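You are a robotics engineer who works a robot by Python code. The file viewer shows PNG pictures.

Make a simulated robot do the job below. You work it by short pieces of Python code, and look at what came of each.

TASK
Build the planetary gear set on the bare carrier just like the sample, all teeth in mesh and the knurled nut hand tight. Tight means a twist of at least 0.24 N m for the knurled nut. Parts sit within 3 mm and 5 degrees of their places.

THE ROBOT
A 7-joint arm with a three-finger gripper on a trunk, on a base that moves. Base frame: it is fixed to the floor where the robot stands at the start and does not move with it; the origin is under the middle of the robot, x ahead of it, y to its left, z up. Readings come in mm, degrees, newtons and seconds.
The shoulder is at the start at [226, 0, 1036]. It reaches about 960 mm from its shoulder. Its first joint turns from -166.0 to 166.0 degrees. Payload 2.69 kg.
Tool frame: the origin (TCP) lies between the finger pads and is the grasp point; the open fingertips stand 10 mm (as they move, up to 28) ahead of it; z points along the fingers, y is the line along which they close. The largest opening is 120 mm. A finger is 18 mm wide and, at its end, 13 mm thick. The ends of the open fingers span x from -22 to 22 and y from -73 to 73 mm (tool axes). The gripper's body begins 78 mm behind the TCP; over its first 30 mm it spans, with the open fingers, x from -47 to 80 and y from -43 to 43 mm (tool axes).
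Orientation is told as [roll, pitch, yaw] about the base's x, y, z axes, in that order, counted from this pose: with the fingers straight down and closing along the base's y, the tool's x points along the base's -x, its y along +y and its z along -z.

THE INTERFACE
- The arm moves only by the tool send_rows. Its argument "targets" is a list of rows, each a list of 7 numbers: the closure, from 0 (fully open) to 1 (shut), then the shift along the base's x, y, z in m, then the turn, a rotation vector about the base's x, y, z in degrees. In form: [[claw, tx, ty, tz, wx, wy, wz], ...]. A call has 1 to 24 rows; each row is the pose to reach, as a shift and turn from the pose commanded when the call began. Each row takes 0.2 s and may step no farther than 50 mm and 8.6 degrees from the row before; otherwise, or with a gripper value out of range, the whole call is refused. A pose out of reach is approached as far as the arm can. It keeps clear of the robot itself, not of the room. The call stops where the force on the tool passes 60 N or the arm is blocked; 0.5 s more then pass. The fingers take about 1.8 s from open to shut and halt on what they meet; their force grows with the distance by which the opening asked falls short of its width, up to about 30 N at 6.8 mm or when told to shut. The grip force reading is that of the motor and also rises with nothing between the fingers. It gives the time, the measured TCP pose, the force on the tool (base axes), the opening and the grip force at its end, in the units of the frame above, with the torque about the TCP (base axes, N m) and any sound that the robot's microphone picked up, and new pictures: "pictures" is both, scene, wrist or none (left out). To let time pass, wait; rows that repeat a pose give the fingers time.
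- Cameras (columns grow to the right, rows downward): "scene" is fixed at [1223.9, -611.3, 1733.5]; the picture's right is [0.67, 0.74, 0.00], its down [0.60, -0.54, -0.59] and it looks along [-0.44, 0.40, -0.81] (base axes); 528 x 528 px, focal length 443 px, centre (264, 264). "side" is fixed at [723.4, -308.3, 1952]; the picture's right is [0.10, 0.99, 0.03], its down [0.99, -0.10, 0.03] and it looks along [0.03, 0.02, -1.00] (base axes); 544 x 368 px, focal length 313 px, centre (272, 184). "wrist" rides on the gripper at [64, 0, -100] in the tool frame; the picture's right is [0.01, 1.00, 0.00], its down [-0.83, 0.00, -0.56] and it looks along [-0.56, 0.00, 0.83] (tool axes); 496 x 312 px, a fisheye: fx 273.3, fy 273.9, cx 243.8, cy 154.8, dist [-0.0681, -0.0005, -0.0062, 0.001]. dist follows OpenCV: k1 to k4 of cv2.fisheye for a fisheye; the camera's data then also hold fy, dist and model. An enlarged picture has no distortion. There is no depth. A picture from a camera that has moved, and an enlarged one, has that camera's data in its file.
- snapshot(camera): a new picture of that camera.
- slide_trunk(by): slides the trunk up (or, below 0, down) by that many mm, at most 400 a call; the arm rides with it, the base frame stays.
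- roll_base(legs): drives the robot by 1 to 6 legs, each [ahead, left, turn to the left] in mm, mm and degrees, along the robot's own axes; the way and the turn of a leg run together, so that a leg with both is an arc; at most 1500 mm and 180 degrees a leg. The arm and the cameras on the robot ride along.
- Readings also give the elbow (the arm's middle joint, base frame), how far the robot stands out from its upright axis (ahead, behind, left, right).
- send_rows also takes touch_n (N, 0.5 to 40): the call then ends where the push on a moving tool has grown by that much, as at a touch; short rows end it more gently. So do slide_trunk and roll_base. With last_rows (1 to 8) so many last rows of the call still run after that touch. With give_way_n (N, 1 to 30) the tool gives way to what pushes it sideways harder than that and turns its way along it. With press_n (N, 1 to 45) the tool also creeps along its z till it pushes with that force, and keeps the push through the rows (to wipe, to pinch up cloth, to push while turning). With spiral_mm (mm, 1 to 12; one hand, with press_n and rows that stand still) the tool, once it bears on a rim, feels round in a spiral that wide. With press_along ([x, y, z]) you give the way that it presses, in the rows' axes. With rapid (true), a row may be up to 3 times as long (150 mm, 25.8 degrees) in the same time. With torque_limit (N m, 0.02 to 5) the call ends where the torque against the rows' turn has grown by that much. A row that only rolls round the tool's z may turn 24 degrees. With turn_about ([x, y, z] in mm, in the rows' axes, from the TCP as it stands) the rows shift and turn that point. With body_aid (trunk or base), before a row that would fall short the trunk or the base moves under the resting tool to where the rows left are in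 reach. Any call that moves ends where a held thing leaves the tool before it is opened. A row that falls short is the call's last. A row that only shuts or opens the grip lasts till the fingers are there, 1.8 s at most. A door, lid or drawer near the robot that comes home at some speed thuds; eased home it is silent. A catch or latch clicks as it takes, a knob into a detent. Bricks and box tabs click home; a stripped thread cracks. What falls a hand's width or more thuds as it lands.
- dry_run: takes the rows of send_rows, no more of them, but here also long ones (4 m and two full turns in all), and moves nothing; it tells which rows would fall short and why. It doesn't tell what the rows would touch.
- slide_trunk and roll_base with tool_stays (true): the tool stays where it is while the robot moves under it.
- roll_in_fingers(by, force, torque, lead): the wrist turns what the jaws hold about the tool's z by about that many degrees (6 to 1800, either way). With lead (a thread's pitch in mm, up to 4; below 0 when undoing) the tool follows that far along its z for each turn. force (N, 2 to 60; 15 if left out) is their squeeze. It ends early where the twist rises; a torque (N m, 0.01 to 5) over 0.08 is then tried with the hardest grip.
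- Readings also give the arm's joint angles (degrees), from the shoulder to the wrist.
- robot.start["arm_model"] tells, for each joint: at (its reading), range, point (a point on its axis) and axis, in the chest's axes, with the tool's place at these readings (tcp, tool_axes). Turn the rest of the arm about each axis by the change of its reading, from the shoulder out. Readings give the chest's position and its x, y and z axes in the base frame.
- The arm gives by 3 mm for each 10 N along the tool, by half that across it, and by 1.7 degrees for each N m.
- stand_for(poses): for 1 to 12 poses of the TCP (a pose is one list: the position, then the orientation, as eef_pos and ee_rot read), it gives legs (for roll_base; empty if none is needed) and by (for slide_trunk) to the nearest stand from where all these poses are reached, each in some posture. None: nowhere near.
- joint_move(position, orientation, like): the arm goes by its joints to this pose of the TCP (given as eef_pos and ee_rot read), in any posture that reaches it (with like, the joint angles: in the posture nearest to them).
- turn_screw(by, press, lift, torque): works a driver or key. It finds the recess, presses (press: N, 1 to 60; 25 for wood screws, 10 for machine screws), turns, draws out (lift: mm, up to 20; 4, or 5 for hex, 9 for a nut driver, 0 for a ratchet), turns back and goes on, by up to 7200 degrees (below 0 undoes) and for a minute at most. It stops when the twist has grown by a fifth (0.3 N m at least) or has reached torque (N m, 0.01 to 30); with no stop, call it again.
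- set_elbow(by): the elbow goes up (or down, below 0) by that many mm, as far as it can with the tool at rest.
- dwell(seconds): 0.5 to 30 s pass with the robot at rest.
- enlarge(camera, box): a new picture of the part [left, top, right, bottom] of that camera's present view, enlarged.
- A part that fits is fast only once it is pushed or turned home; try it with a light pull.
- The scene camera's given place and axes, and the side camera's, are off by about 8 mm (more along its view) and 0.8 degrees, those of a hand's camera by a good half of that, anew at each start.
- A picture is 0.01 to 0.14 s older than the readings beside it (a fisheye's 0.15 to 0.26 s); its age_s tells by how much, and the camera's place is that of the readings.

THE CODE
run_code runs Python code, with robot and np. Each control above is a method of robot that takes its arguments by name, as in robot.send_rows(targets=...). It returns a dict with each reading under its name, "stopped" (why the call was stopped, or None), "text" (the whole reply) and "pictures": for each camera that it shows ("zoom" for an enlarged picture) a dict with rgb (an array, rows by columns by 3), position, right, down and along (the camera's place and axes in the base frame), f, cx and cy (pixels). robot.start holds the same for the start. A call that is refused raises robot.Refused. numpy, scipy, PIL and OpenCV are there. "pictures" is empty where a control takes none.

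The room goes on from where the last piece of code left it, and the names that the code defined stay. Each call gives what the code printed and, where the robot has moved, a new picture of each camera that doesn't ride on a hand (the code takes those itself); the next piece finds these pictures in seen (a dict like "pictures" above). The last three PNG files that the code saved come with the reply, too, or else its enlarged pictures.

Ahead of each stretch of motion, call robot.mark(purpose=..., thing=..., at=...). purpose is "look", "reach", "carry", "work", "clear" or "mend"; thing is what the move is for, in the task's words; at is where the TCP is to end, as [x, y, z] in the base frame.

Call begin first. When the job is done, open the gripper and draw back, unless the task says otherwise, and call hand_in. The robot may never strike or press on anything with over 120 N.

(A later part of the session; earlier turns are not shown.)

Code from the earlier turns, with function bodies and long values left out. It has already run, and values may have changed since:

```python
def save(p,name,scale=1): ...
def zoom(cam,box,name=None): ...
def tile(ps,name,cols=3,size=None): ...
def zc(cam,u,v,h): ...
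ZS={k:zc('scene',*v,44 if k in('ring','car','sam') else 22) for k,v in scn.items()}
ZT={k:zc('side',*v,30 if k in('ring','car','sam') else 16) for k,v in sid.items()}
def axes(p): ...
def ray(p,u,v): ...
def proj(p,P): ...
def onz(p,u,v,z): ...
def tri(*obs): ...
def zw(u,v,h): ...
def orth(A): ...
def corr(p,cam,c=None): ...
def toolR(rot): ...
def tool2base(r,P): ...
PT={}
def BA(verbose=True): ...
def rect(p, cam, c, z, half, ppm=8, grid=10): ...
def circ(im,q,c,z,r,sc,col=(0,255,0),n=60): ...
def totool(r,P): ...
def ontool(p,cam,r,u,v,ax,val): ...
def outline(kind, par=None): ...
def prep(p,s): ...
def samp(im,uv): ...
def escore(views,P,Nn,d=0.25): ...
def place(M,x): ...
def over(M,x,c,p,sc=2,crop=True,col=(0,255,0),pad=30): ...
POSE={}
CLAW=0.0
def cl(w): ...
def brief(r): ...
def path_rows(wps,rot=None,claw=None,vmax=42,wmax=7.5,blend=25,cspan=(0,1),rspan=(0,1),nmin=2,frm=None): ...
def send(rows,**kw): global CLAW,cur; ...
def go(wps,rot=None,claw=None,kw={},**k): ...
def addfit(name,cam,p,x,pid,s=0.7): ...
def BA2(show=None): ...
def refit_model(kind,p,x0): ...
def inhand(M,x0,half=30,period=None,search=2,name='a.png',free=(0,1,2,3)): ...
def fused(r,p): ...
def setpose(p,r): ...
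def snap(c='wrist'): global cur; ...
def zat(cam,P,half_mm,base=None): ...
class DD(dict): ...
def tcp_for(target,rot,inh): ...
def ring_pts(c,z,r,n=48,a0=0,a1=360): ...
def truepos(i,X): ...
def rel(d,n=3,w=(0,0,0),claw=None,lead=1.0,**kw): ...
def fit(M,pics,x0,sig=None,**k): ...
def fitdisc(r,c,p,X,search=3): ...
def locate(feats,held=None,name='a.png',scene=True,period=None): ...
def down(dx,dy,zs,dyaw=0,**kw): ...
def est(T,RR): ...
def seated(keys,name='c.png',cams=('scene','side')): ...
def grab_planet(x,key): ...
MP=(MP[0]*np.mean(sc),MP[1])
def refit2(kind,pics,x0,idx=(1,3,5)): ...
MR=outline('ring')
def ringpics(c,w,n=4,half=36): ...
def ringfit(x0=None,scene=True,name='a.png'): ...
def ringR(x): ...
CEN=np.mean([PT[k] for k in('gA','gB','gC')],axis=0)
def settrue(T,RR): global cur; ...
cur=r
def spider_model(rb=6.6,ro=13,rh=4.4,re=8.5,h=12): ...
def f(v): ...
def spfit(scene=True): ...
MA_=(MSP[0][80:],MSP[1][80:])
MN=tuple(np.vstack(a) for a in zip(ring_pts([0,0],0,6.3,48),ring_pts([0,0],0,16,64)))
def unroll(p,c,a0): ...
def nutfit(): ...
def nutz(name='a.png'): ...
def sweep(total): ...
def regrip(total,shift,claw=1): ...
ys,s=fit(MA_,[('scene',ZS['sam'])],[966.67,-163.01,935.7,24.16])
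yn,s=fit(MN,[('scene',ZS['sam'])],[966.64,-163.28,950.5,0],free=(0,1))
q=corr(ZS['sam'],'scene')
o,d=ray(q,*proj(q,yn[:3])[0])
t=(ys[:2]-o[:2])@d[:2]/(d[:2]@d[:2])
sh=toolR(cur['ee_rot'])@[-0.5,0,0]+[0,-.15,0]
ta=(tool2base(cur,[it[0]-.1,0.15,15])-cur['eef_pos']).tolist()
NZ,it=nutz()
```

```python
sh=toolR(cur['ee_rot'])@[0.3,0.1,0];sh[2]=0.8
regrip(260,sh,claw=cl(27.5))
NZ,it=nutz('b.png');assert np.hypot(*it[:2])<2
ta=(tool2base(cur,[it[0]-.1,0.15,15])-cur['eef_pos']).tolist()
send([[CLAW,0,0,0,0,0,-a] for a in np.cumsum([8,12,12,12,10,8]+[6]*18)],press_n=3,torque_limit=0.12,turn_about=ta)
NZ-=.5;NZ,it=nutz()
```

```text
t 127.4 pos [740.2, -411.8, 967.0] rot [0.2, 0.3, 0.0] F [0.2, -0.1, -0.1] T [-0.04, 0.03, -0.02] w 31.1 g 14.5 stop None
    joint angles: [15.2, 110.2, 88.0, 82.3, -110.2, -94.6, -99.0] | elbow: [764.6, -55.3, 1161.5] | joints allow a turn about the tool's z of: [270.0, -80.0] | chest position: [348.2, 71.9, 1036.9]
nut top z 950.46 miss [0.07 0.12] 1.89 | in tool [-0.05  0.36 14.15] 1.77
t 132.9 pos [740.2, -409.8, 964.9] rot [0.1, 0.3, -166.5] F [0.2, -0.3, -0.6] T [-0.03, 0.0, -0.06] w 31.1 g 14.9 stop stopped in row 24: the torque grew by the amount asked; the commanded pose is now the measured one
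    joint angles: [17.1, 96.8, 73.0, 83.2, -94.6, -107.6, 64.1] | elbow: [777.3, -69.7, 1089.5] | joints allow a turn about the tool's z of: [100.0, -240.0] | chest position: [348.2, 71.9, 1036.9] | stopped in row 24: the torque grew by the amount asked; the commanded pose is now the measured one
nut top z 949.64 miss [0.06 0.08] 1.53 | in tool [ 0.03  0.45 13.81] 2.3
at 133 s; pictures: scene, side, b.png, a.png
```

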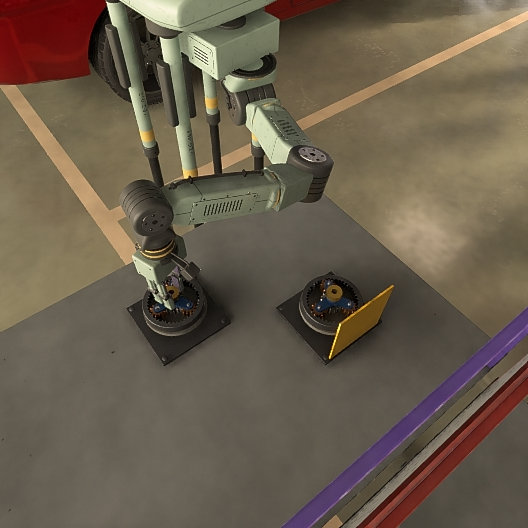

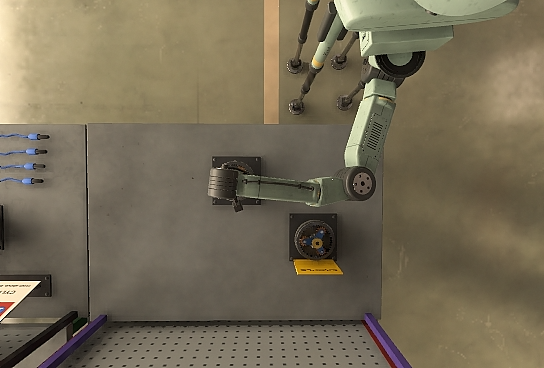

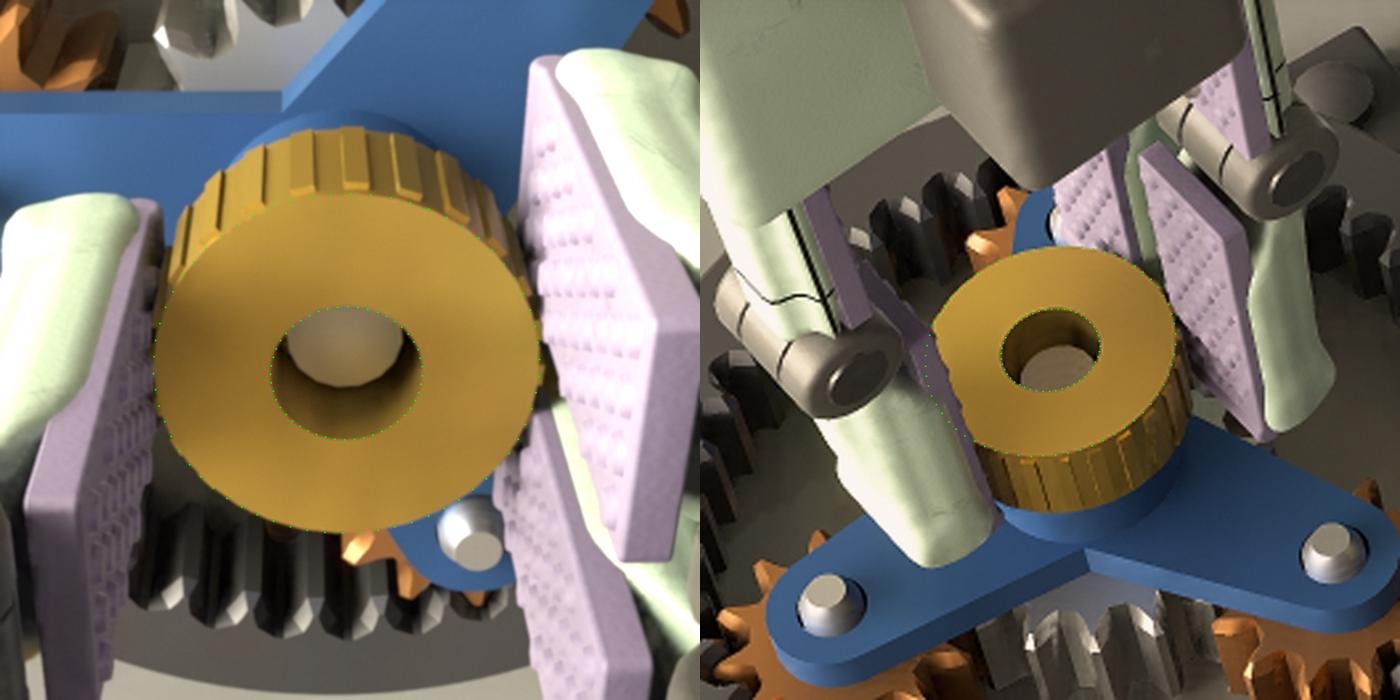

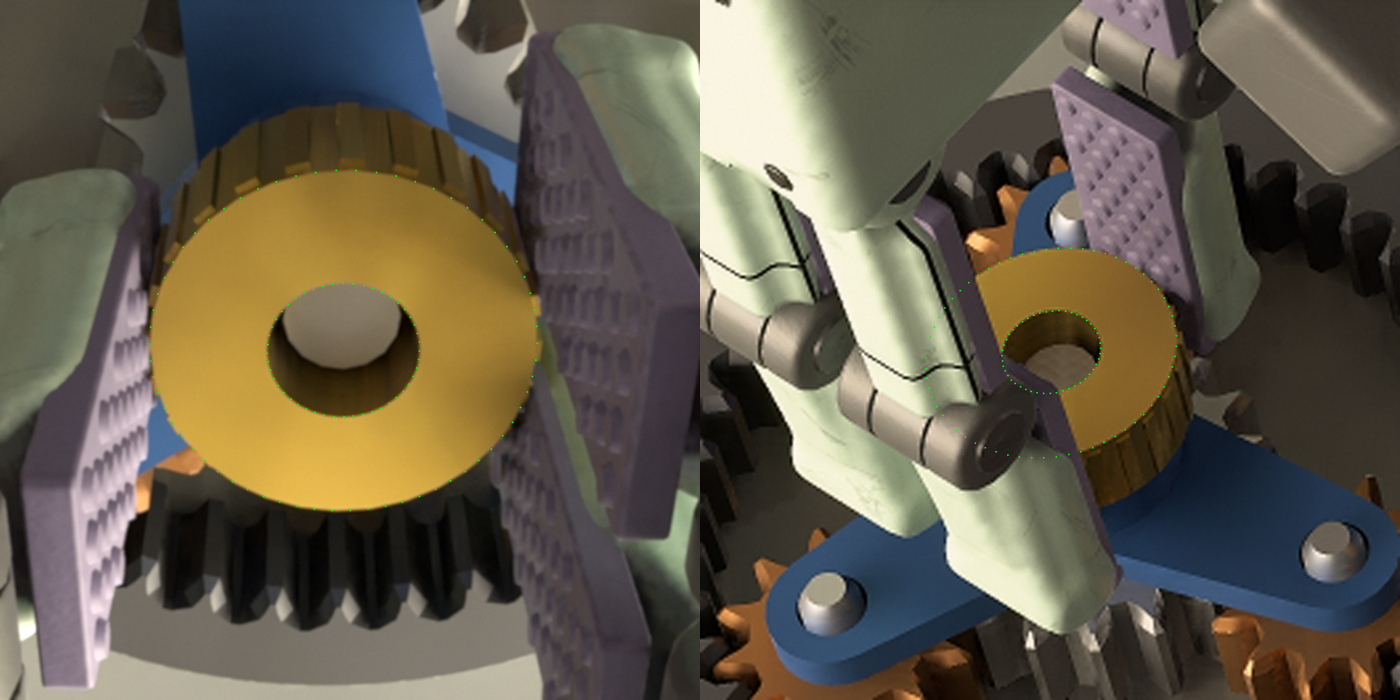

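```python
w=snap();K0=zat('wrist',tool2base(cur,[8,0,18]),22,w)
send([[1,0,0,0,0,0,0]]+[[1,0,0,-a/360*.00175,0,0,-a] for a in np.arange(1,21)*1.5],torque_limit=0.38)
NZ,it=nutz()
w=snap();K1=zat('wrist',tool2base(cur,[8,0,18]),22,w);tile([K0,K1],'b.png',cols=2)
```

```text
t 137.9 pos [740.6, -409.9, 964.8] rot [0.3, 0.4, 179.9] F [0.3, -0.2, 0.2] T [-0.04, 0.0, -0.24] w 31.1 g 29.8 stop stopped in row 12: the torque grew by the amount asked; the commanded pose is now the measured one
    joint angles: [15.8, 101.4, 78.1, 83.3, -99.7, -102.7, 78.4] | elbow: [778.3, -59.8, 1116.8] | joints allow a turn about the tool's z of: [90.0, -250.0] | chest position: [348.2, 71.9, 1036.7] | stopped in row 12: the torque grew by the amount asked; the commanded pose is now the measured one
nut top z 949.63 miss [0.07 0.11] 1.82 | in tool [-0.37  0.37 13.96] 2.13
at 138 s; pictures: scene, side, a.png, b.png
```

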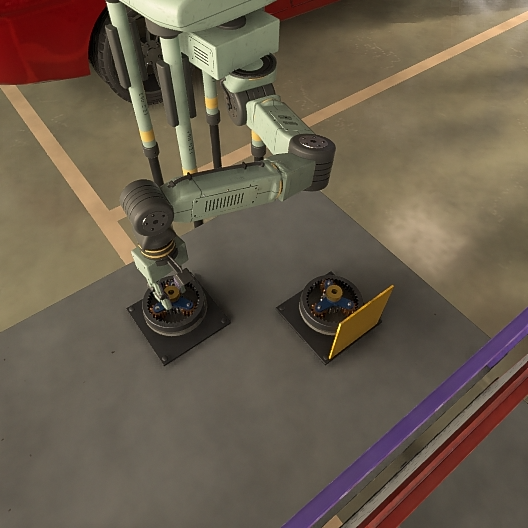

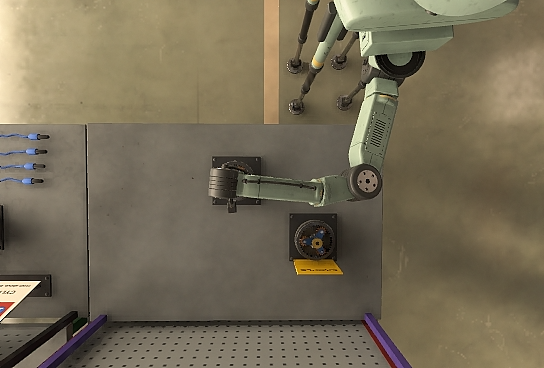

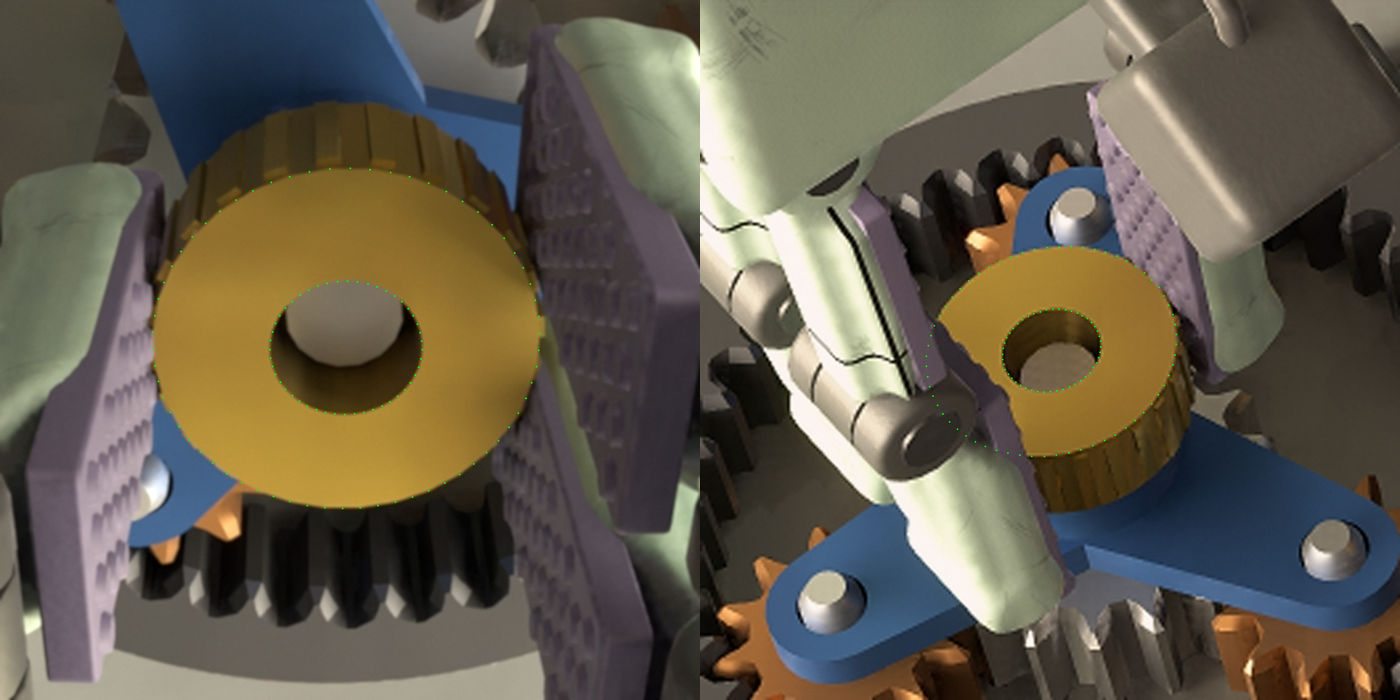

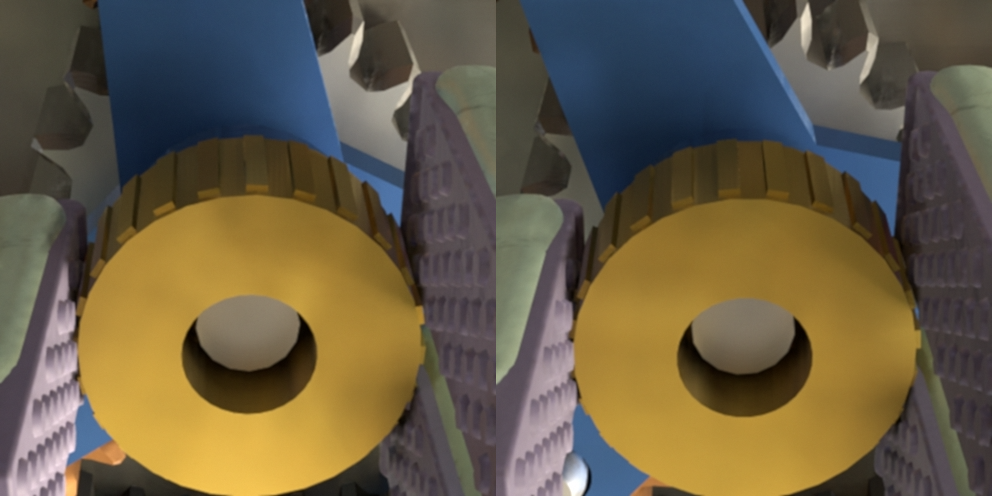

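```python
S0=zat('scene',[*PT['stud'][:2],944],30)
send([[1,0,0,0,0,0,-a] for a in (0.6,1.2,1.8,2.4)])
w=snap();K2=zat('wrist',tool2base(cur,[8,0,18]),22,w);S1=zat('scene',[*PT['stud'][:2],944],30);tile([K1,K2,S0,S1],'b.png',cols=2,size=600)
```

```text
t 139.0 pos [740.7, -410.0, 964.8] rot [0.4, 0.4, 178.6] F [-1.4, -1.0, 0.2] T [0.04, 0.03, 0.31] w 31.1 g 29.3 stop None
    joint angles: [15.8, 101.3, 78.0, 83.3, -99.6, -102.8, 79.7] | elbow: [777.7, -60.2, 1112.4] | joints allow a turn about the tool's z of: [90.0, -260.0] | chest position: [348.2, 71.9, 1036.7]
at 139 s; pictures: scene, side, b.png
```

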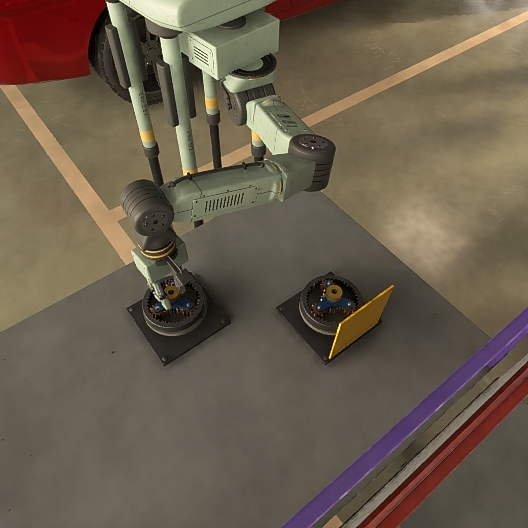

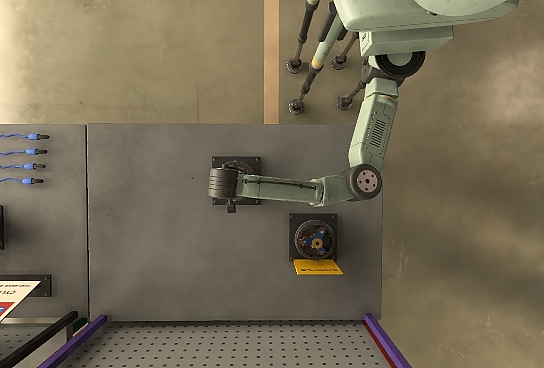

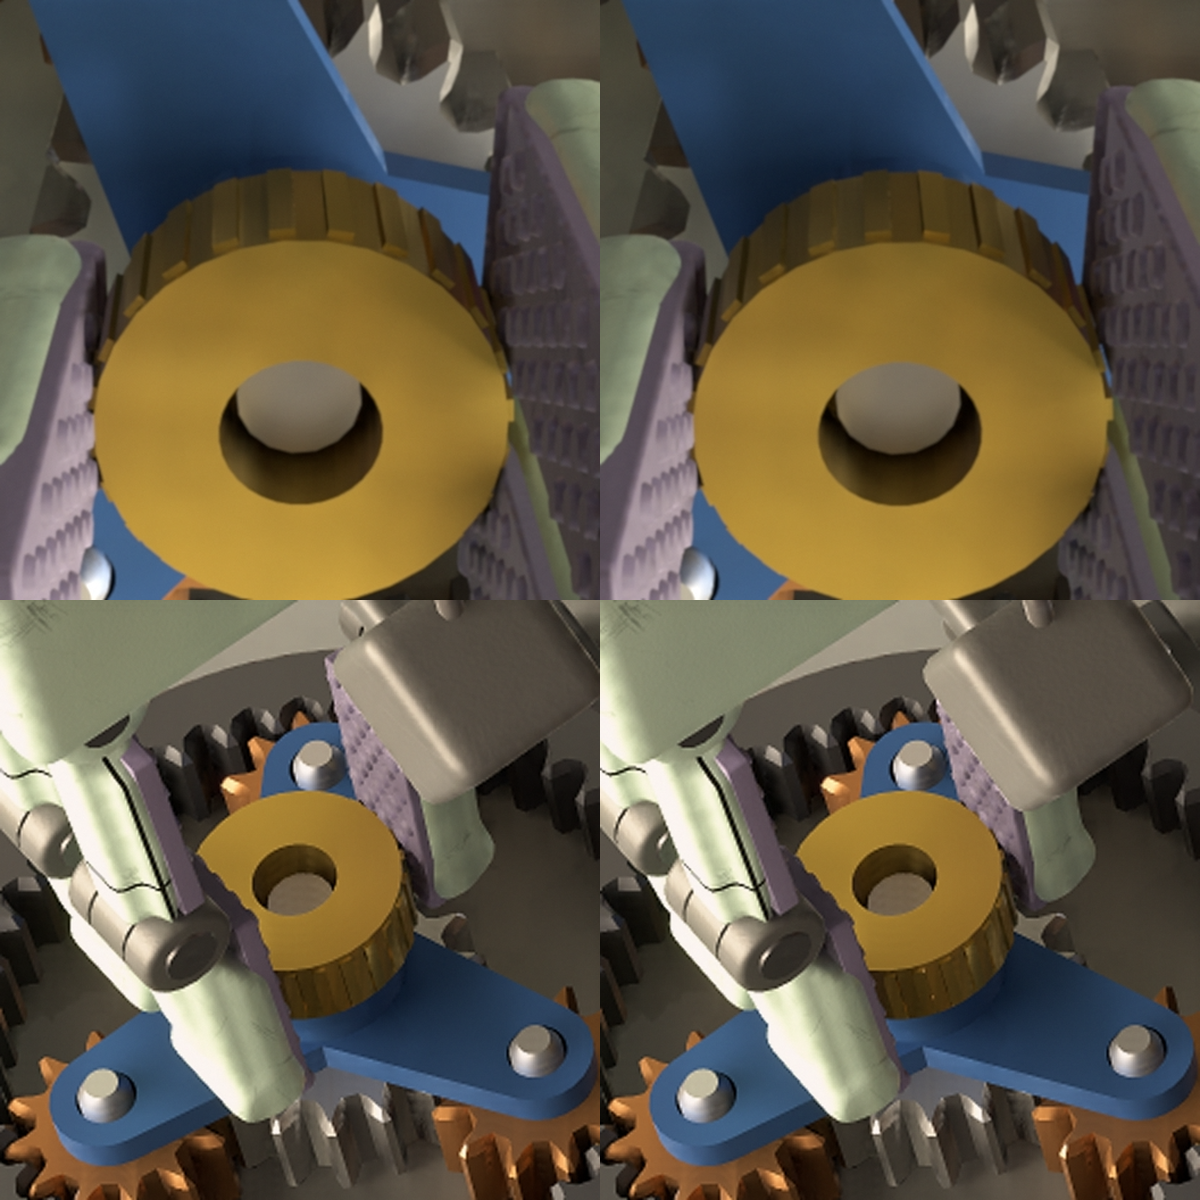

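```python
send([[1,0,0,0,0,0,-a] for a in (1,2,3)])
w=snap();K3=zat('wrist',tool2base(cur,[8,0,18]),22,w);S2=zat('scene',[*PT['stud'][:2],944],30);tile([K2,K3,S1,S2],'b.png',cols=2,size=600)
```

```text
t 140.0 pos [741.1, -411.0, 966.4] rot [0.2, 0.4, 175.4] F [0.2, -0.5, 0.3] T [-0.01, -0.02, 0.36] w 31.1 g 29.7 stop None
    joint angles: [16.0, 101.1, 77.7, 83.1, -99.4, -103.1, 83.0] | elbow: [776.6, -60.9, 1111.3] | joints allow a turn about the tool's z of: [90.0, -260.0] | chest position: [348.2, 71.9, 1036.7]
at 140 s; pictures: scene, side, b.png
```

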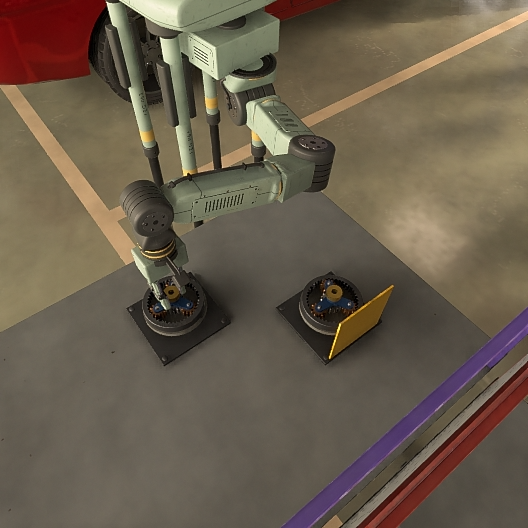

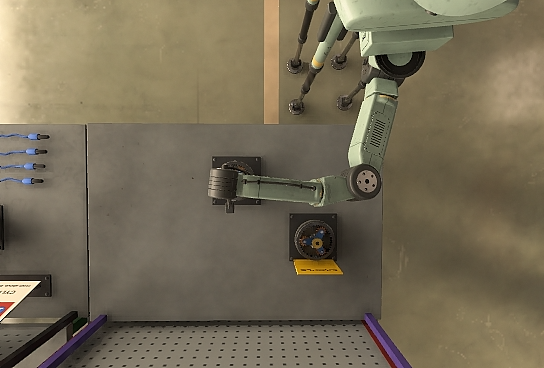

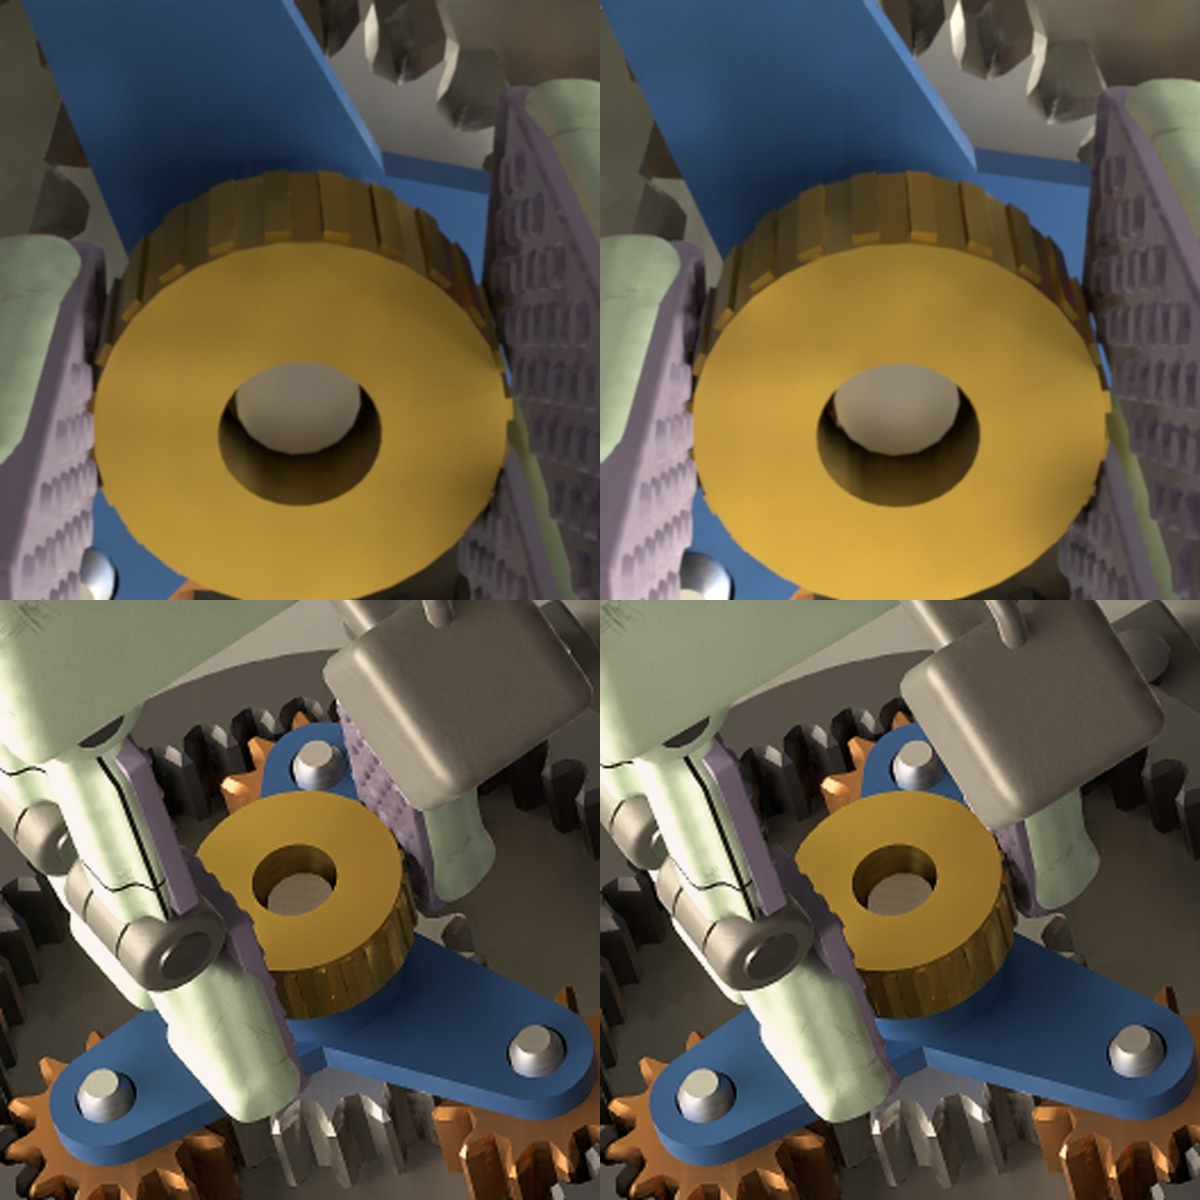

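```python
w=snap();p0=np.array(cur['eef_pos']);E=dict(eef_pos=p0,ee_rot=np.array(cur['ee_rot']))
robot.mark(purpose='clear',thing='knurled nut',at=[740,-250,1075])
send([[cl(44),0,0,0,0,0,0]])
rows=path_rows([[p0[0],p0[1],1045],[740,-250,1075]],None,0.0,cspan=(.05,.8),blend=18,vmax=32,frm=E)
d=robot.dry_run(targets=rows.tolist());print(len(rows),d['text']);assert 'every row is in reach' in d['text']
send(rows)
C=[*PT['stud'][:2],925]
ps=[(c,zat(c,C,80)) for c in('scene','side')];ss=[(c,zat(c,[966.6,-163,925],80)) for c in('scene','side')]
tile([ps[0],ZS['sam'],ps[1],ZT['sam']],'a.png',cols=2,size=780)
print('ring',fit(MR,ps,[*CEN,-2,0,0],free=range(6)))
print('spider',fit(MA_,ps,[*POSE['mysp'],0,0],free=range(6)))
print('nut',fit(MN,ps,[*PT['stud'][:2],949.7,0],free=(0,1,2)))
for k in('gA','gB','gC'): print(k,fit((MP[0][72:],MP[1][72:]),ps,POSE[k],free=(0,1,2,3)))
print('stud',PT['stud'])
```

```text
t 140.7 pos [741.0, -411.1, 966.4] rot [0.2, 0.5, 174.8] F [0.8, -0.2, -0.7] T [-0.02, -0.02, -0.01] w 44.4 g 0.1 stop None
    mean force: [0.23, 0.14, -0.21] | joint angles: [16.0, 101.0, 77.7, 83.1, -99.4, -103.2, 83.5] | elbow: [776.6, -60.9, 1111.3] | joints allow a turn about the tool's z of: [90.0, -260.0] | chest position: [348.2, 71.9, 1036.7]
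11 every row is in reach
t 143.4 pos [738.0, -247.6, 1074.5] rot [0.4, 0.2, 174.8] F [-0.4, 0.2, -0.9] T [-0.03, 0.01, -0.01] w 119.9 g 0.0 stop None
    joint angles: [-8.9, 110.7, 64.4, 101.9, -116.7, -108.5, 82.8] | elbow: [782.0, 87.6, 1177.7] | joints allow a turn about the tool's z of: [90.0, -260.0] | chest position: [348.8, 70.4, 1037.3]
Traceback (most recent call last):
  File "code70", line 10, in <module>
    tile([ps[0],ZS['sam'],ps[1],ZT['sam']],'a.png',cols=2,size=780)
    ~~~~^^^^^^^^^^^^^^^^^^^^^^^^^^^^^^^^^^^^^^^^^^^^^^^^^^^^^^^^^^^
  File "code2", line 3, in tile
    ims=[Image.fromarray(np.asarray(p['rgb'] if isinstance(p,dict) else p).astype(np.uint8)) for p in ps]
                         ~~~~~~~~~~~~~~~~~~~~~~~~~~~~~~~~~~~~~~~~~~~~~~~~~~~~~~~~^^^^^^^^^^
ValueError: invalid literal for int() with base 10: 'scene'
at 143 s; pictures: scene, side, 513_zoom.png, 514_zoom.png, 515_zoom.png
```

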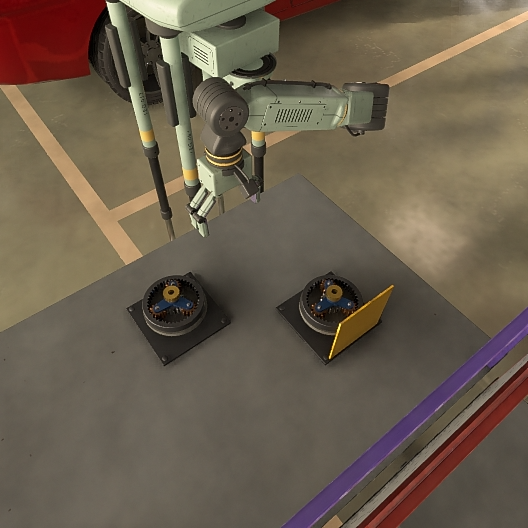

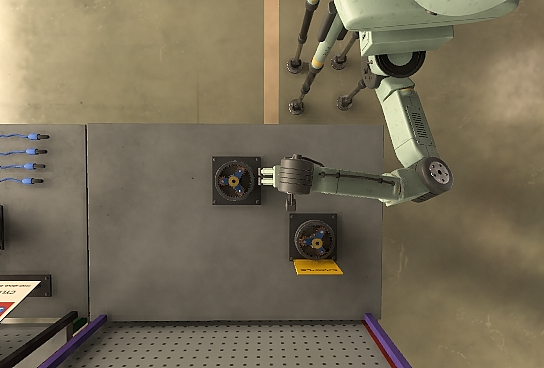

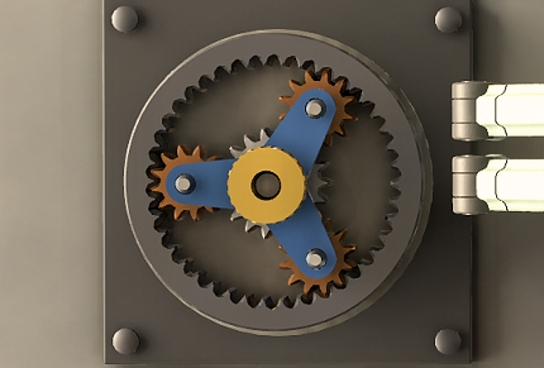

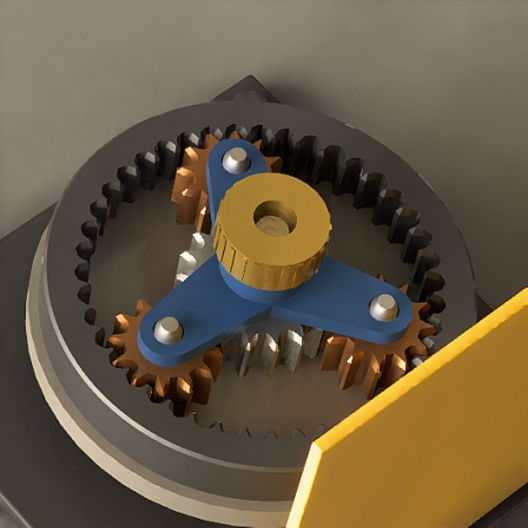

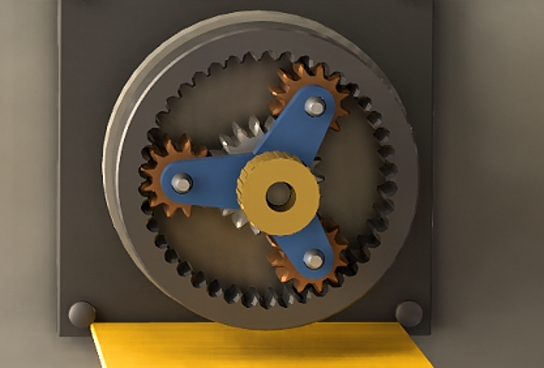

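```python
tile([ps[0][1],ss[0][1],ps[1][1],ss[1][1]],'a.png',cols=2,size=780)
print('ring',fit(MR,ps,[*CEN,-2,0,0],free=range(6),search=1))
print('spider',fit(MA_,ps,[*POSE['mysp'],0,0],free=range(6)))
print('nut',fit(MN,ps,[*PT['stud'][:2],949.7,0],free=(0,1,2)))
for k in('gA','gB','gC'): print(k,fit((MP[0][72:],MP[1][72:]),ps,POSE[k],free=(0,1,2,3)),PT['pin'+k[1]])
print('stud',PT['stud'])
print('sample spider now',fit(MA_,ss,[966.67,-163.01,935.7,24.16],free=(0,1,2,3)))
```

```text
ring (array([ 739.22, -412.05,  917.11,   -2.  ,   -0.  ,   -0.09]), np.float64(1.428583461340983))
spider (array([ 739.93, -411.83,  935.8 ,   24.35,    0.11,    0.1 ]), np.float64(1.4240658512769175))
nut (array([ 739.89, -412.04,  949.71,    0.  ]), np.float64(1.8335490211038517))
gA (array([ 735.76, -449.18,  917.14,    6.2 ]), np.float64(1.243951251158617)) [ 735.92 -449.38  927.32]
gB (array([ 709.08, -390.  ,  917.24,    8.85]), np.float64(1.2879044100692194)) [ 709.27 -389.95  927.32]
gC (array([ 773.87, -396.87,  917.2 ,    8.51]), np.float64(1.1951558398210964)) [ 774.07 -396.74  927.34]
stud [ 739.72 -412.11  943.32]
sample spider now (array([ 966.59, -163.08,  935.76,   24.16]), np.float64(1.3157487680962063))
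at 143 s; pictures: a.png
```

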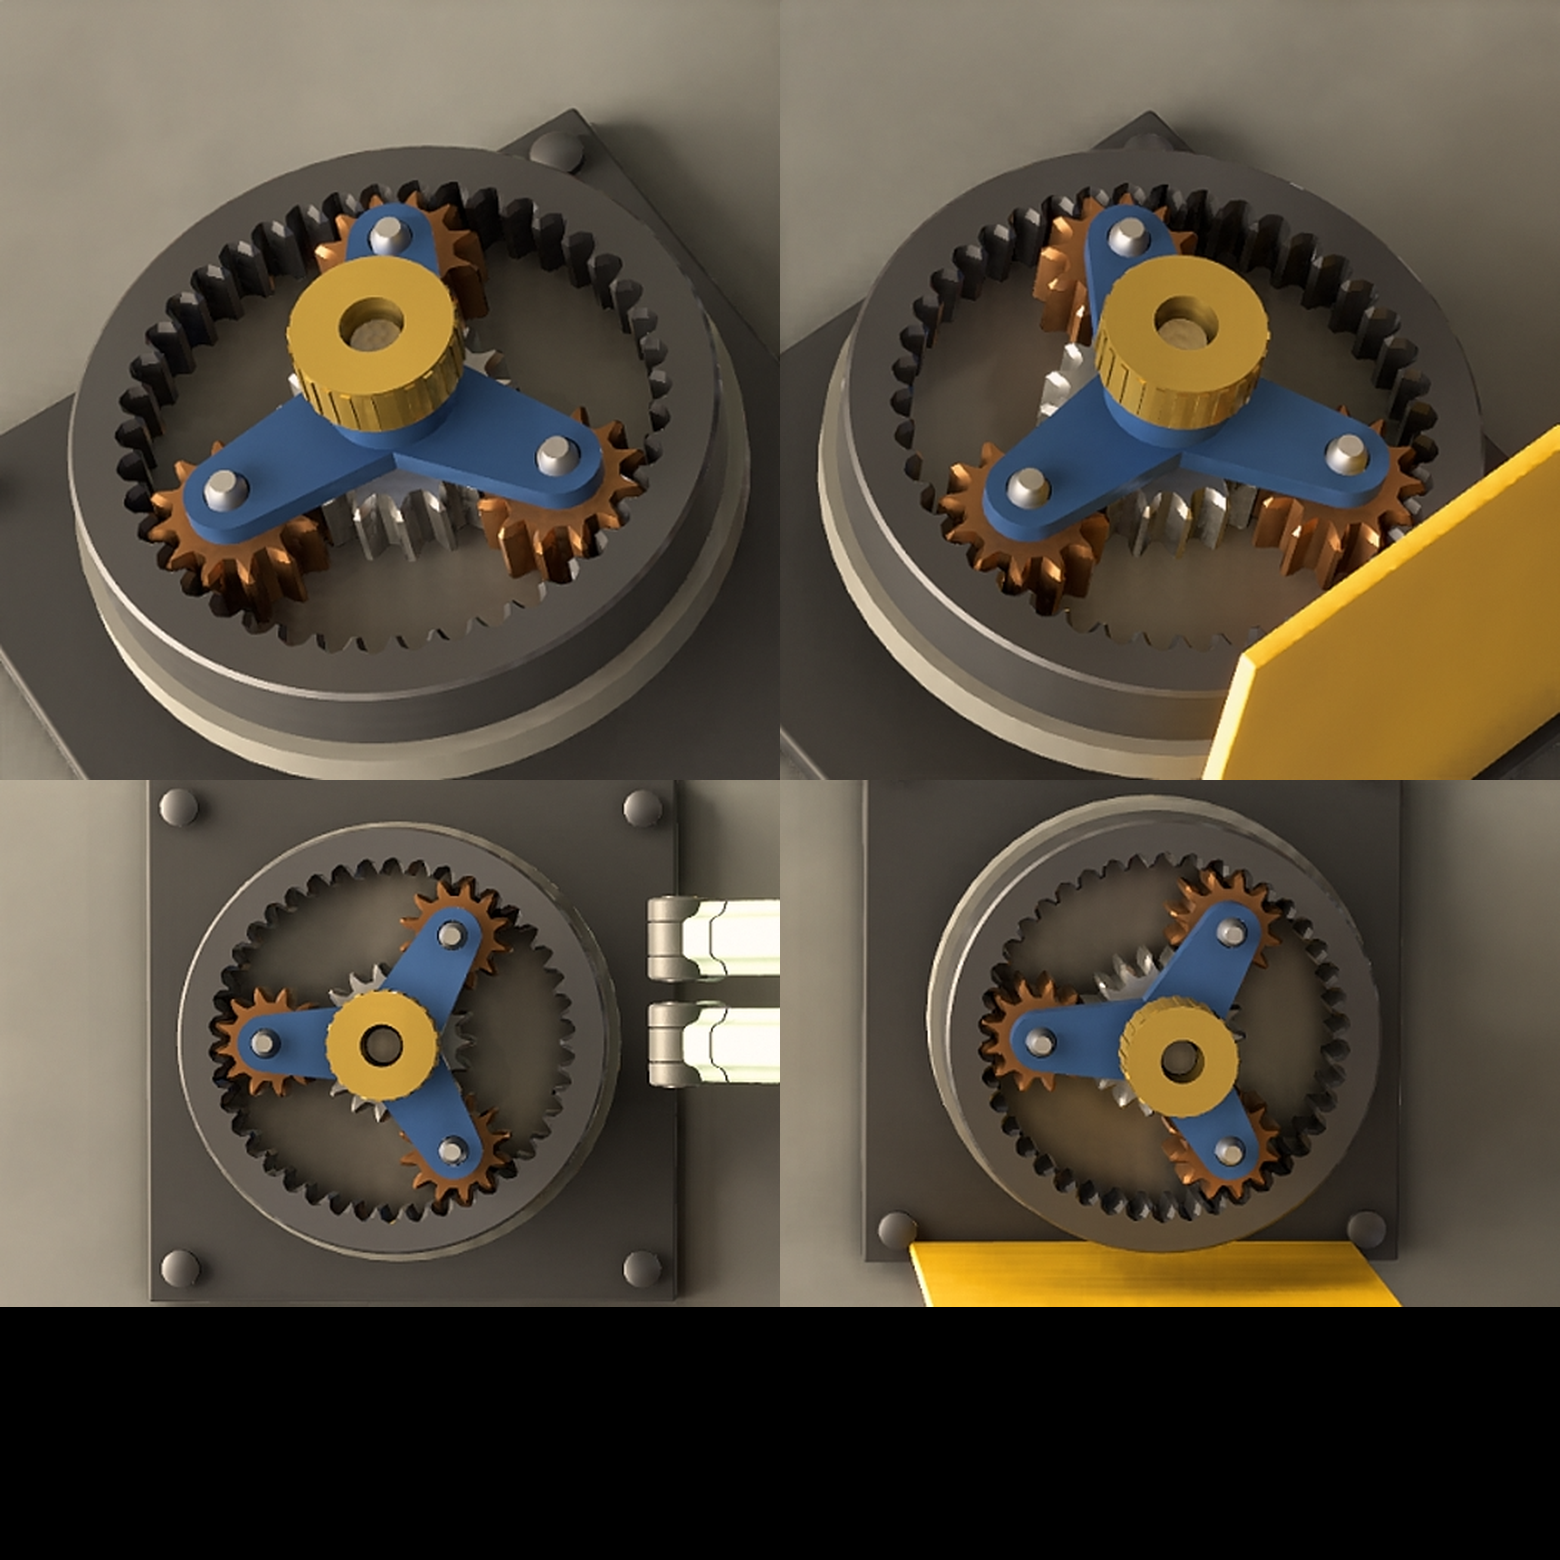

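Request:
hand_in()

```text
Handed in.
```

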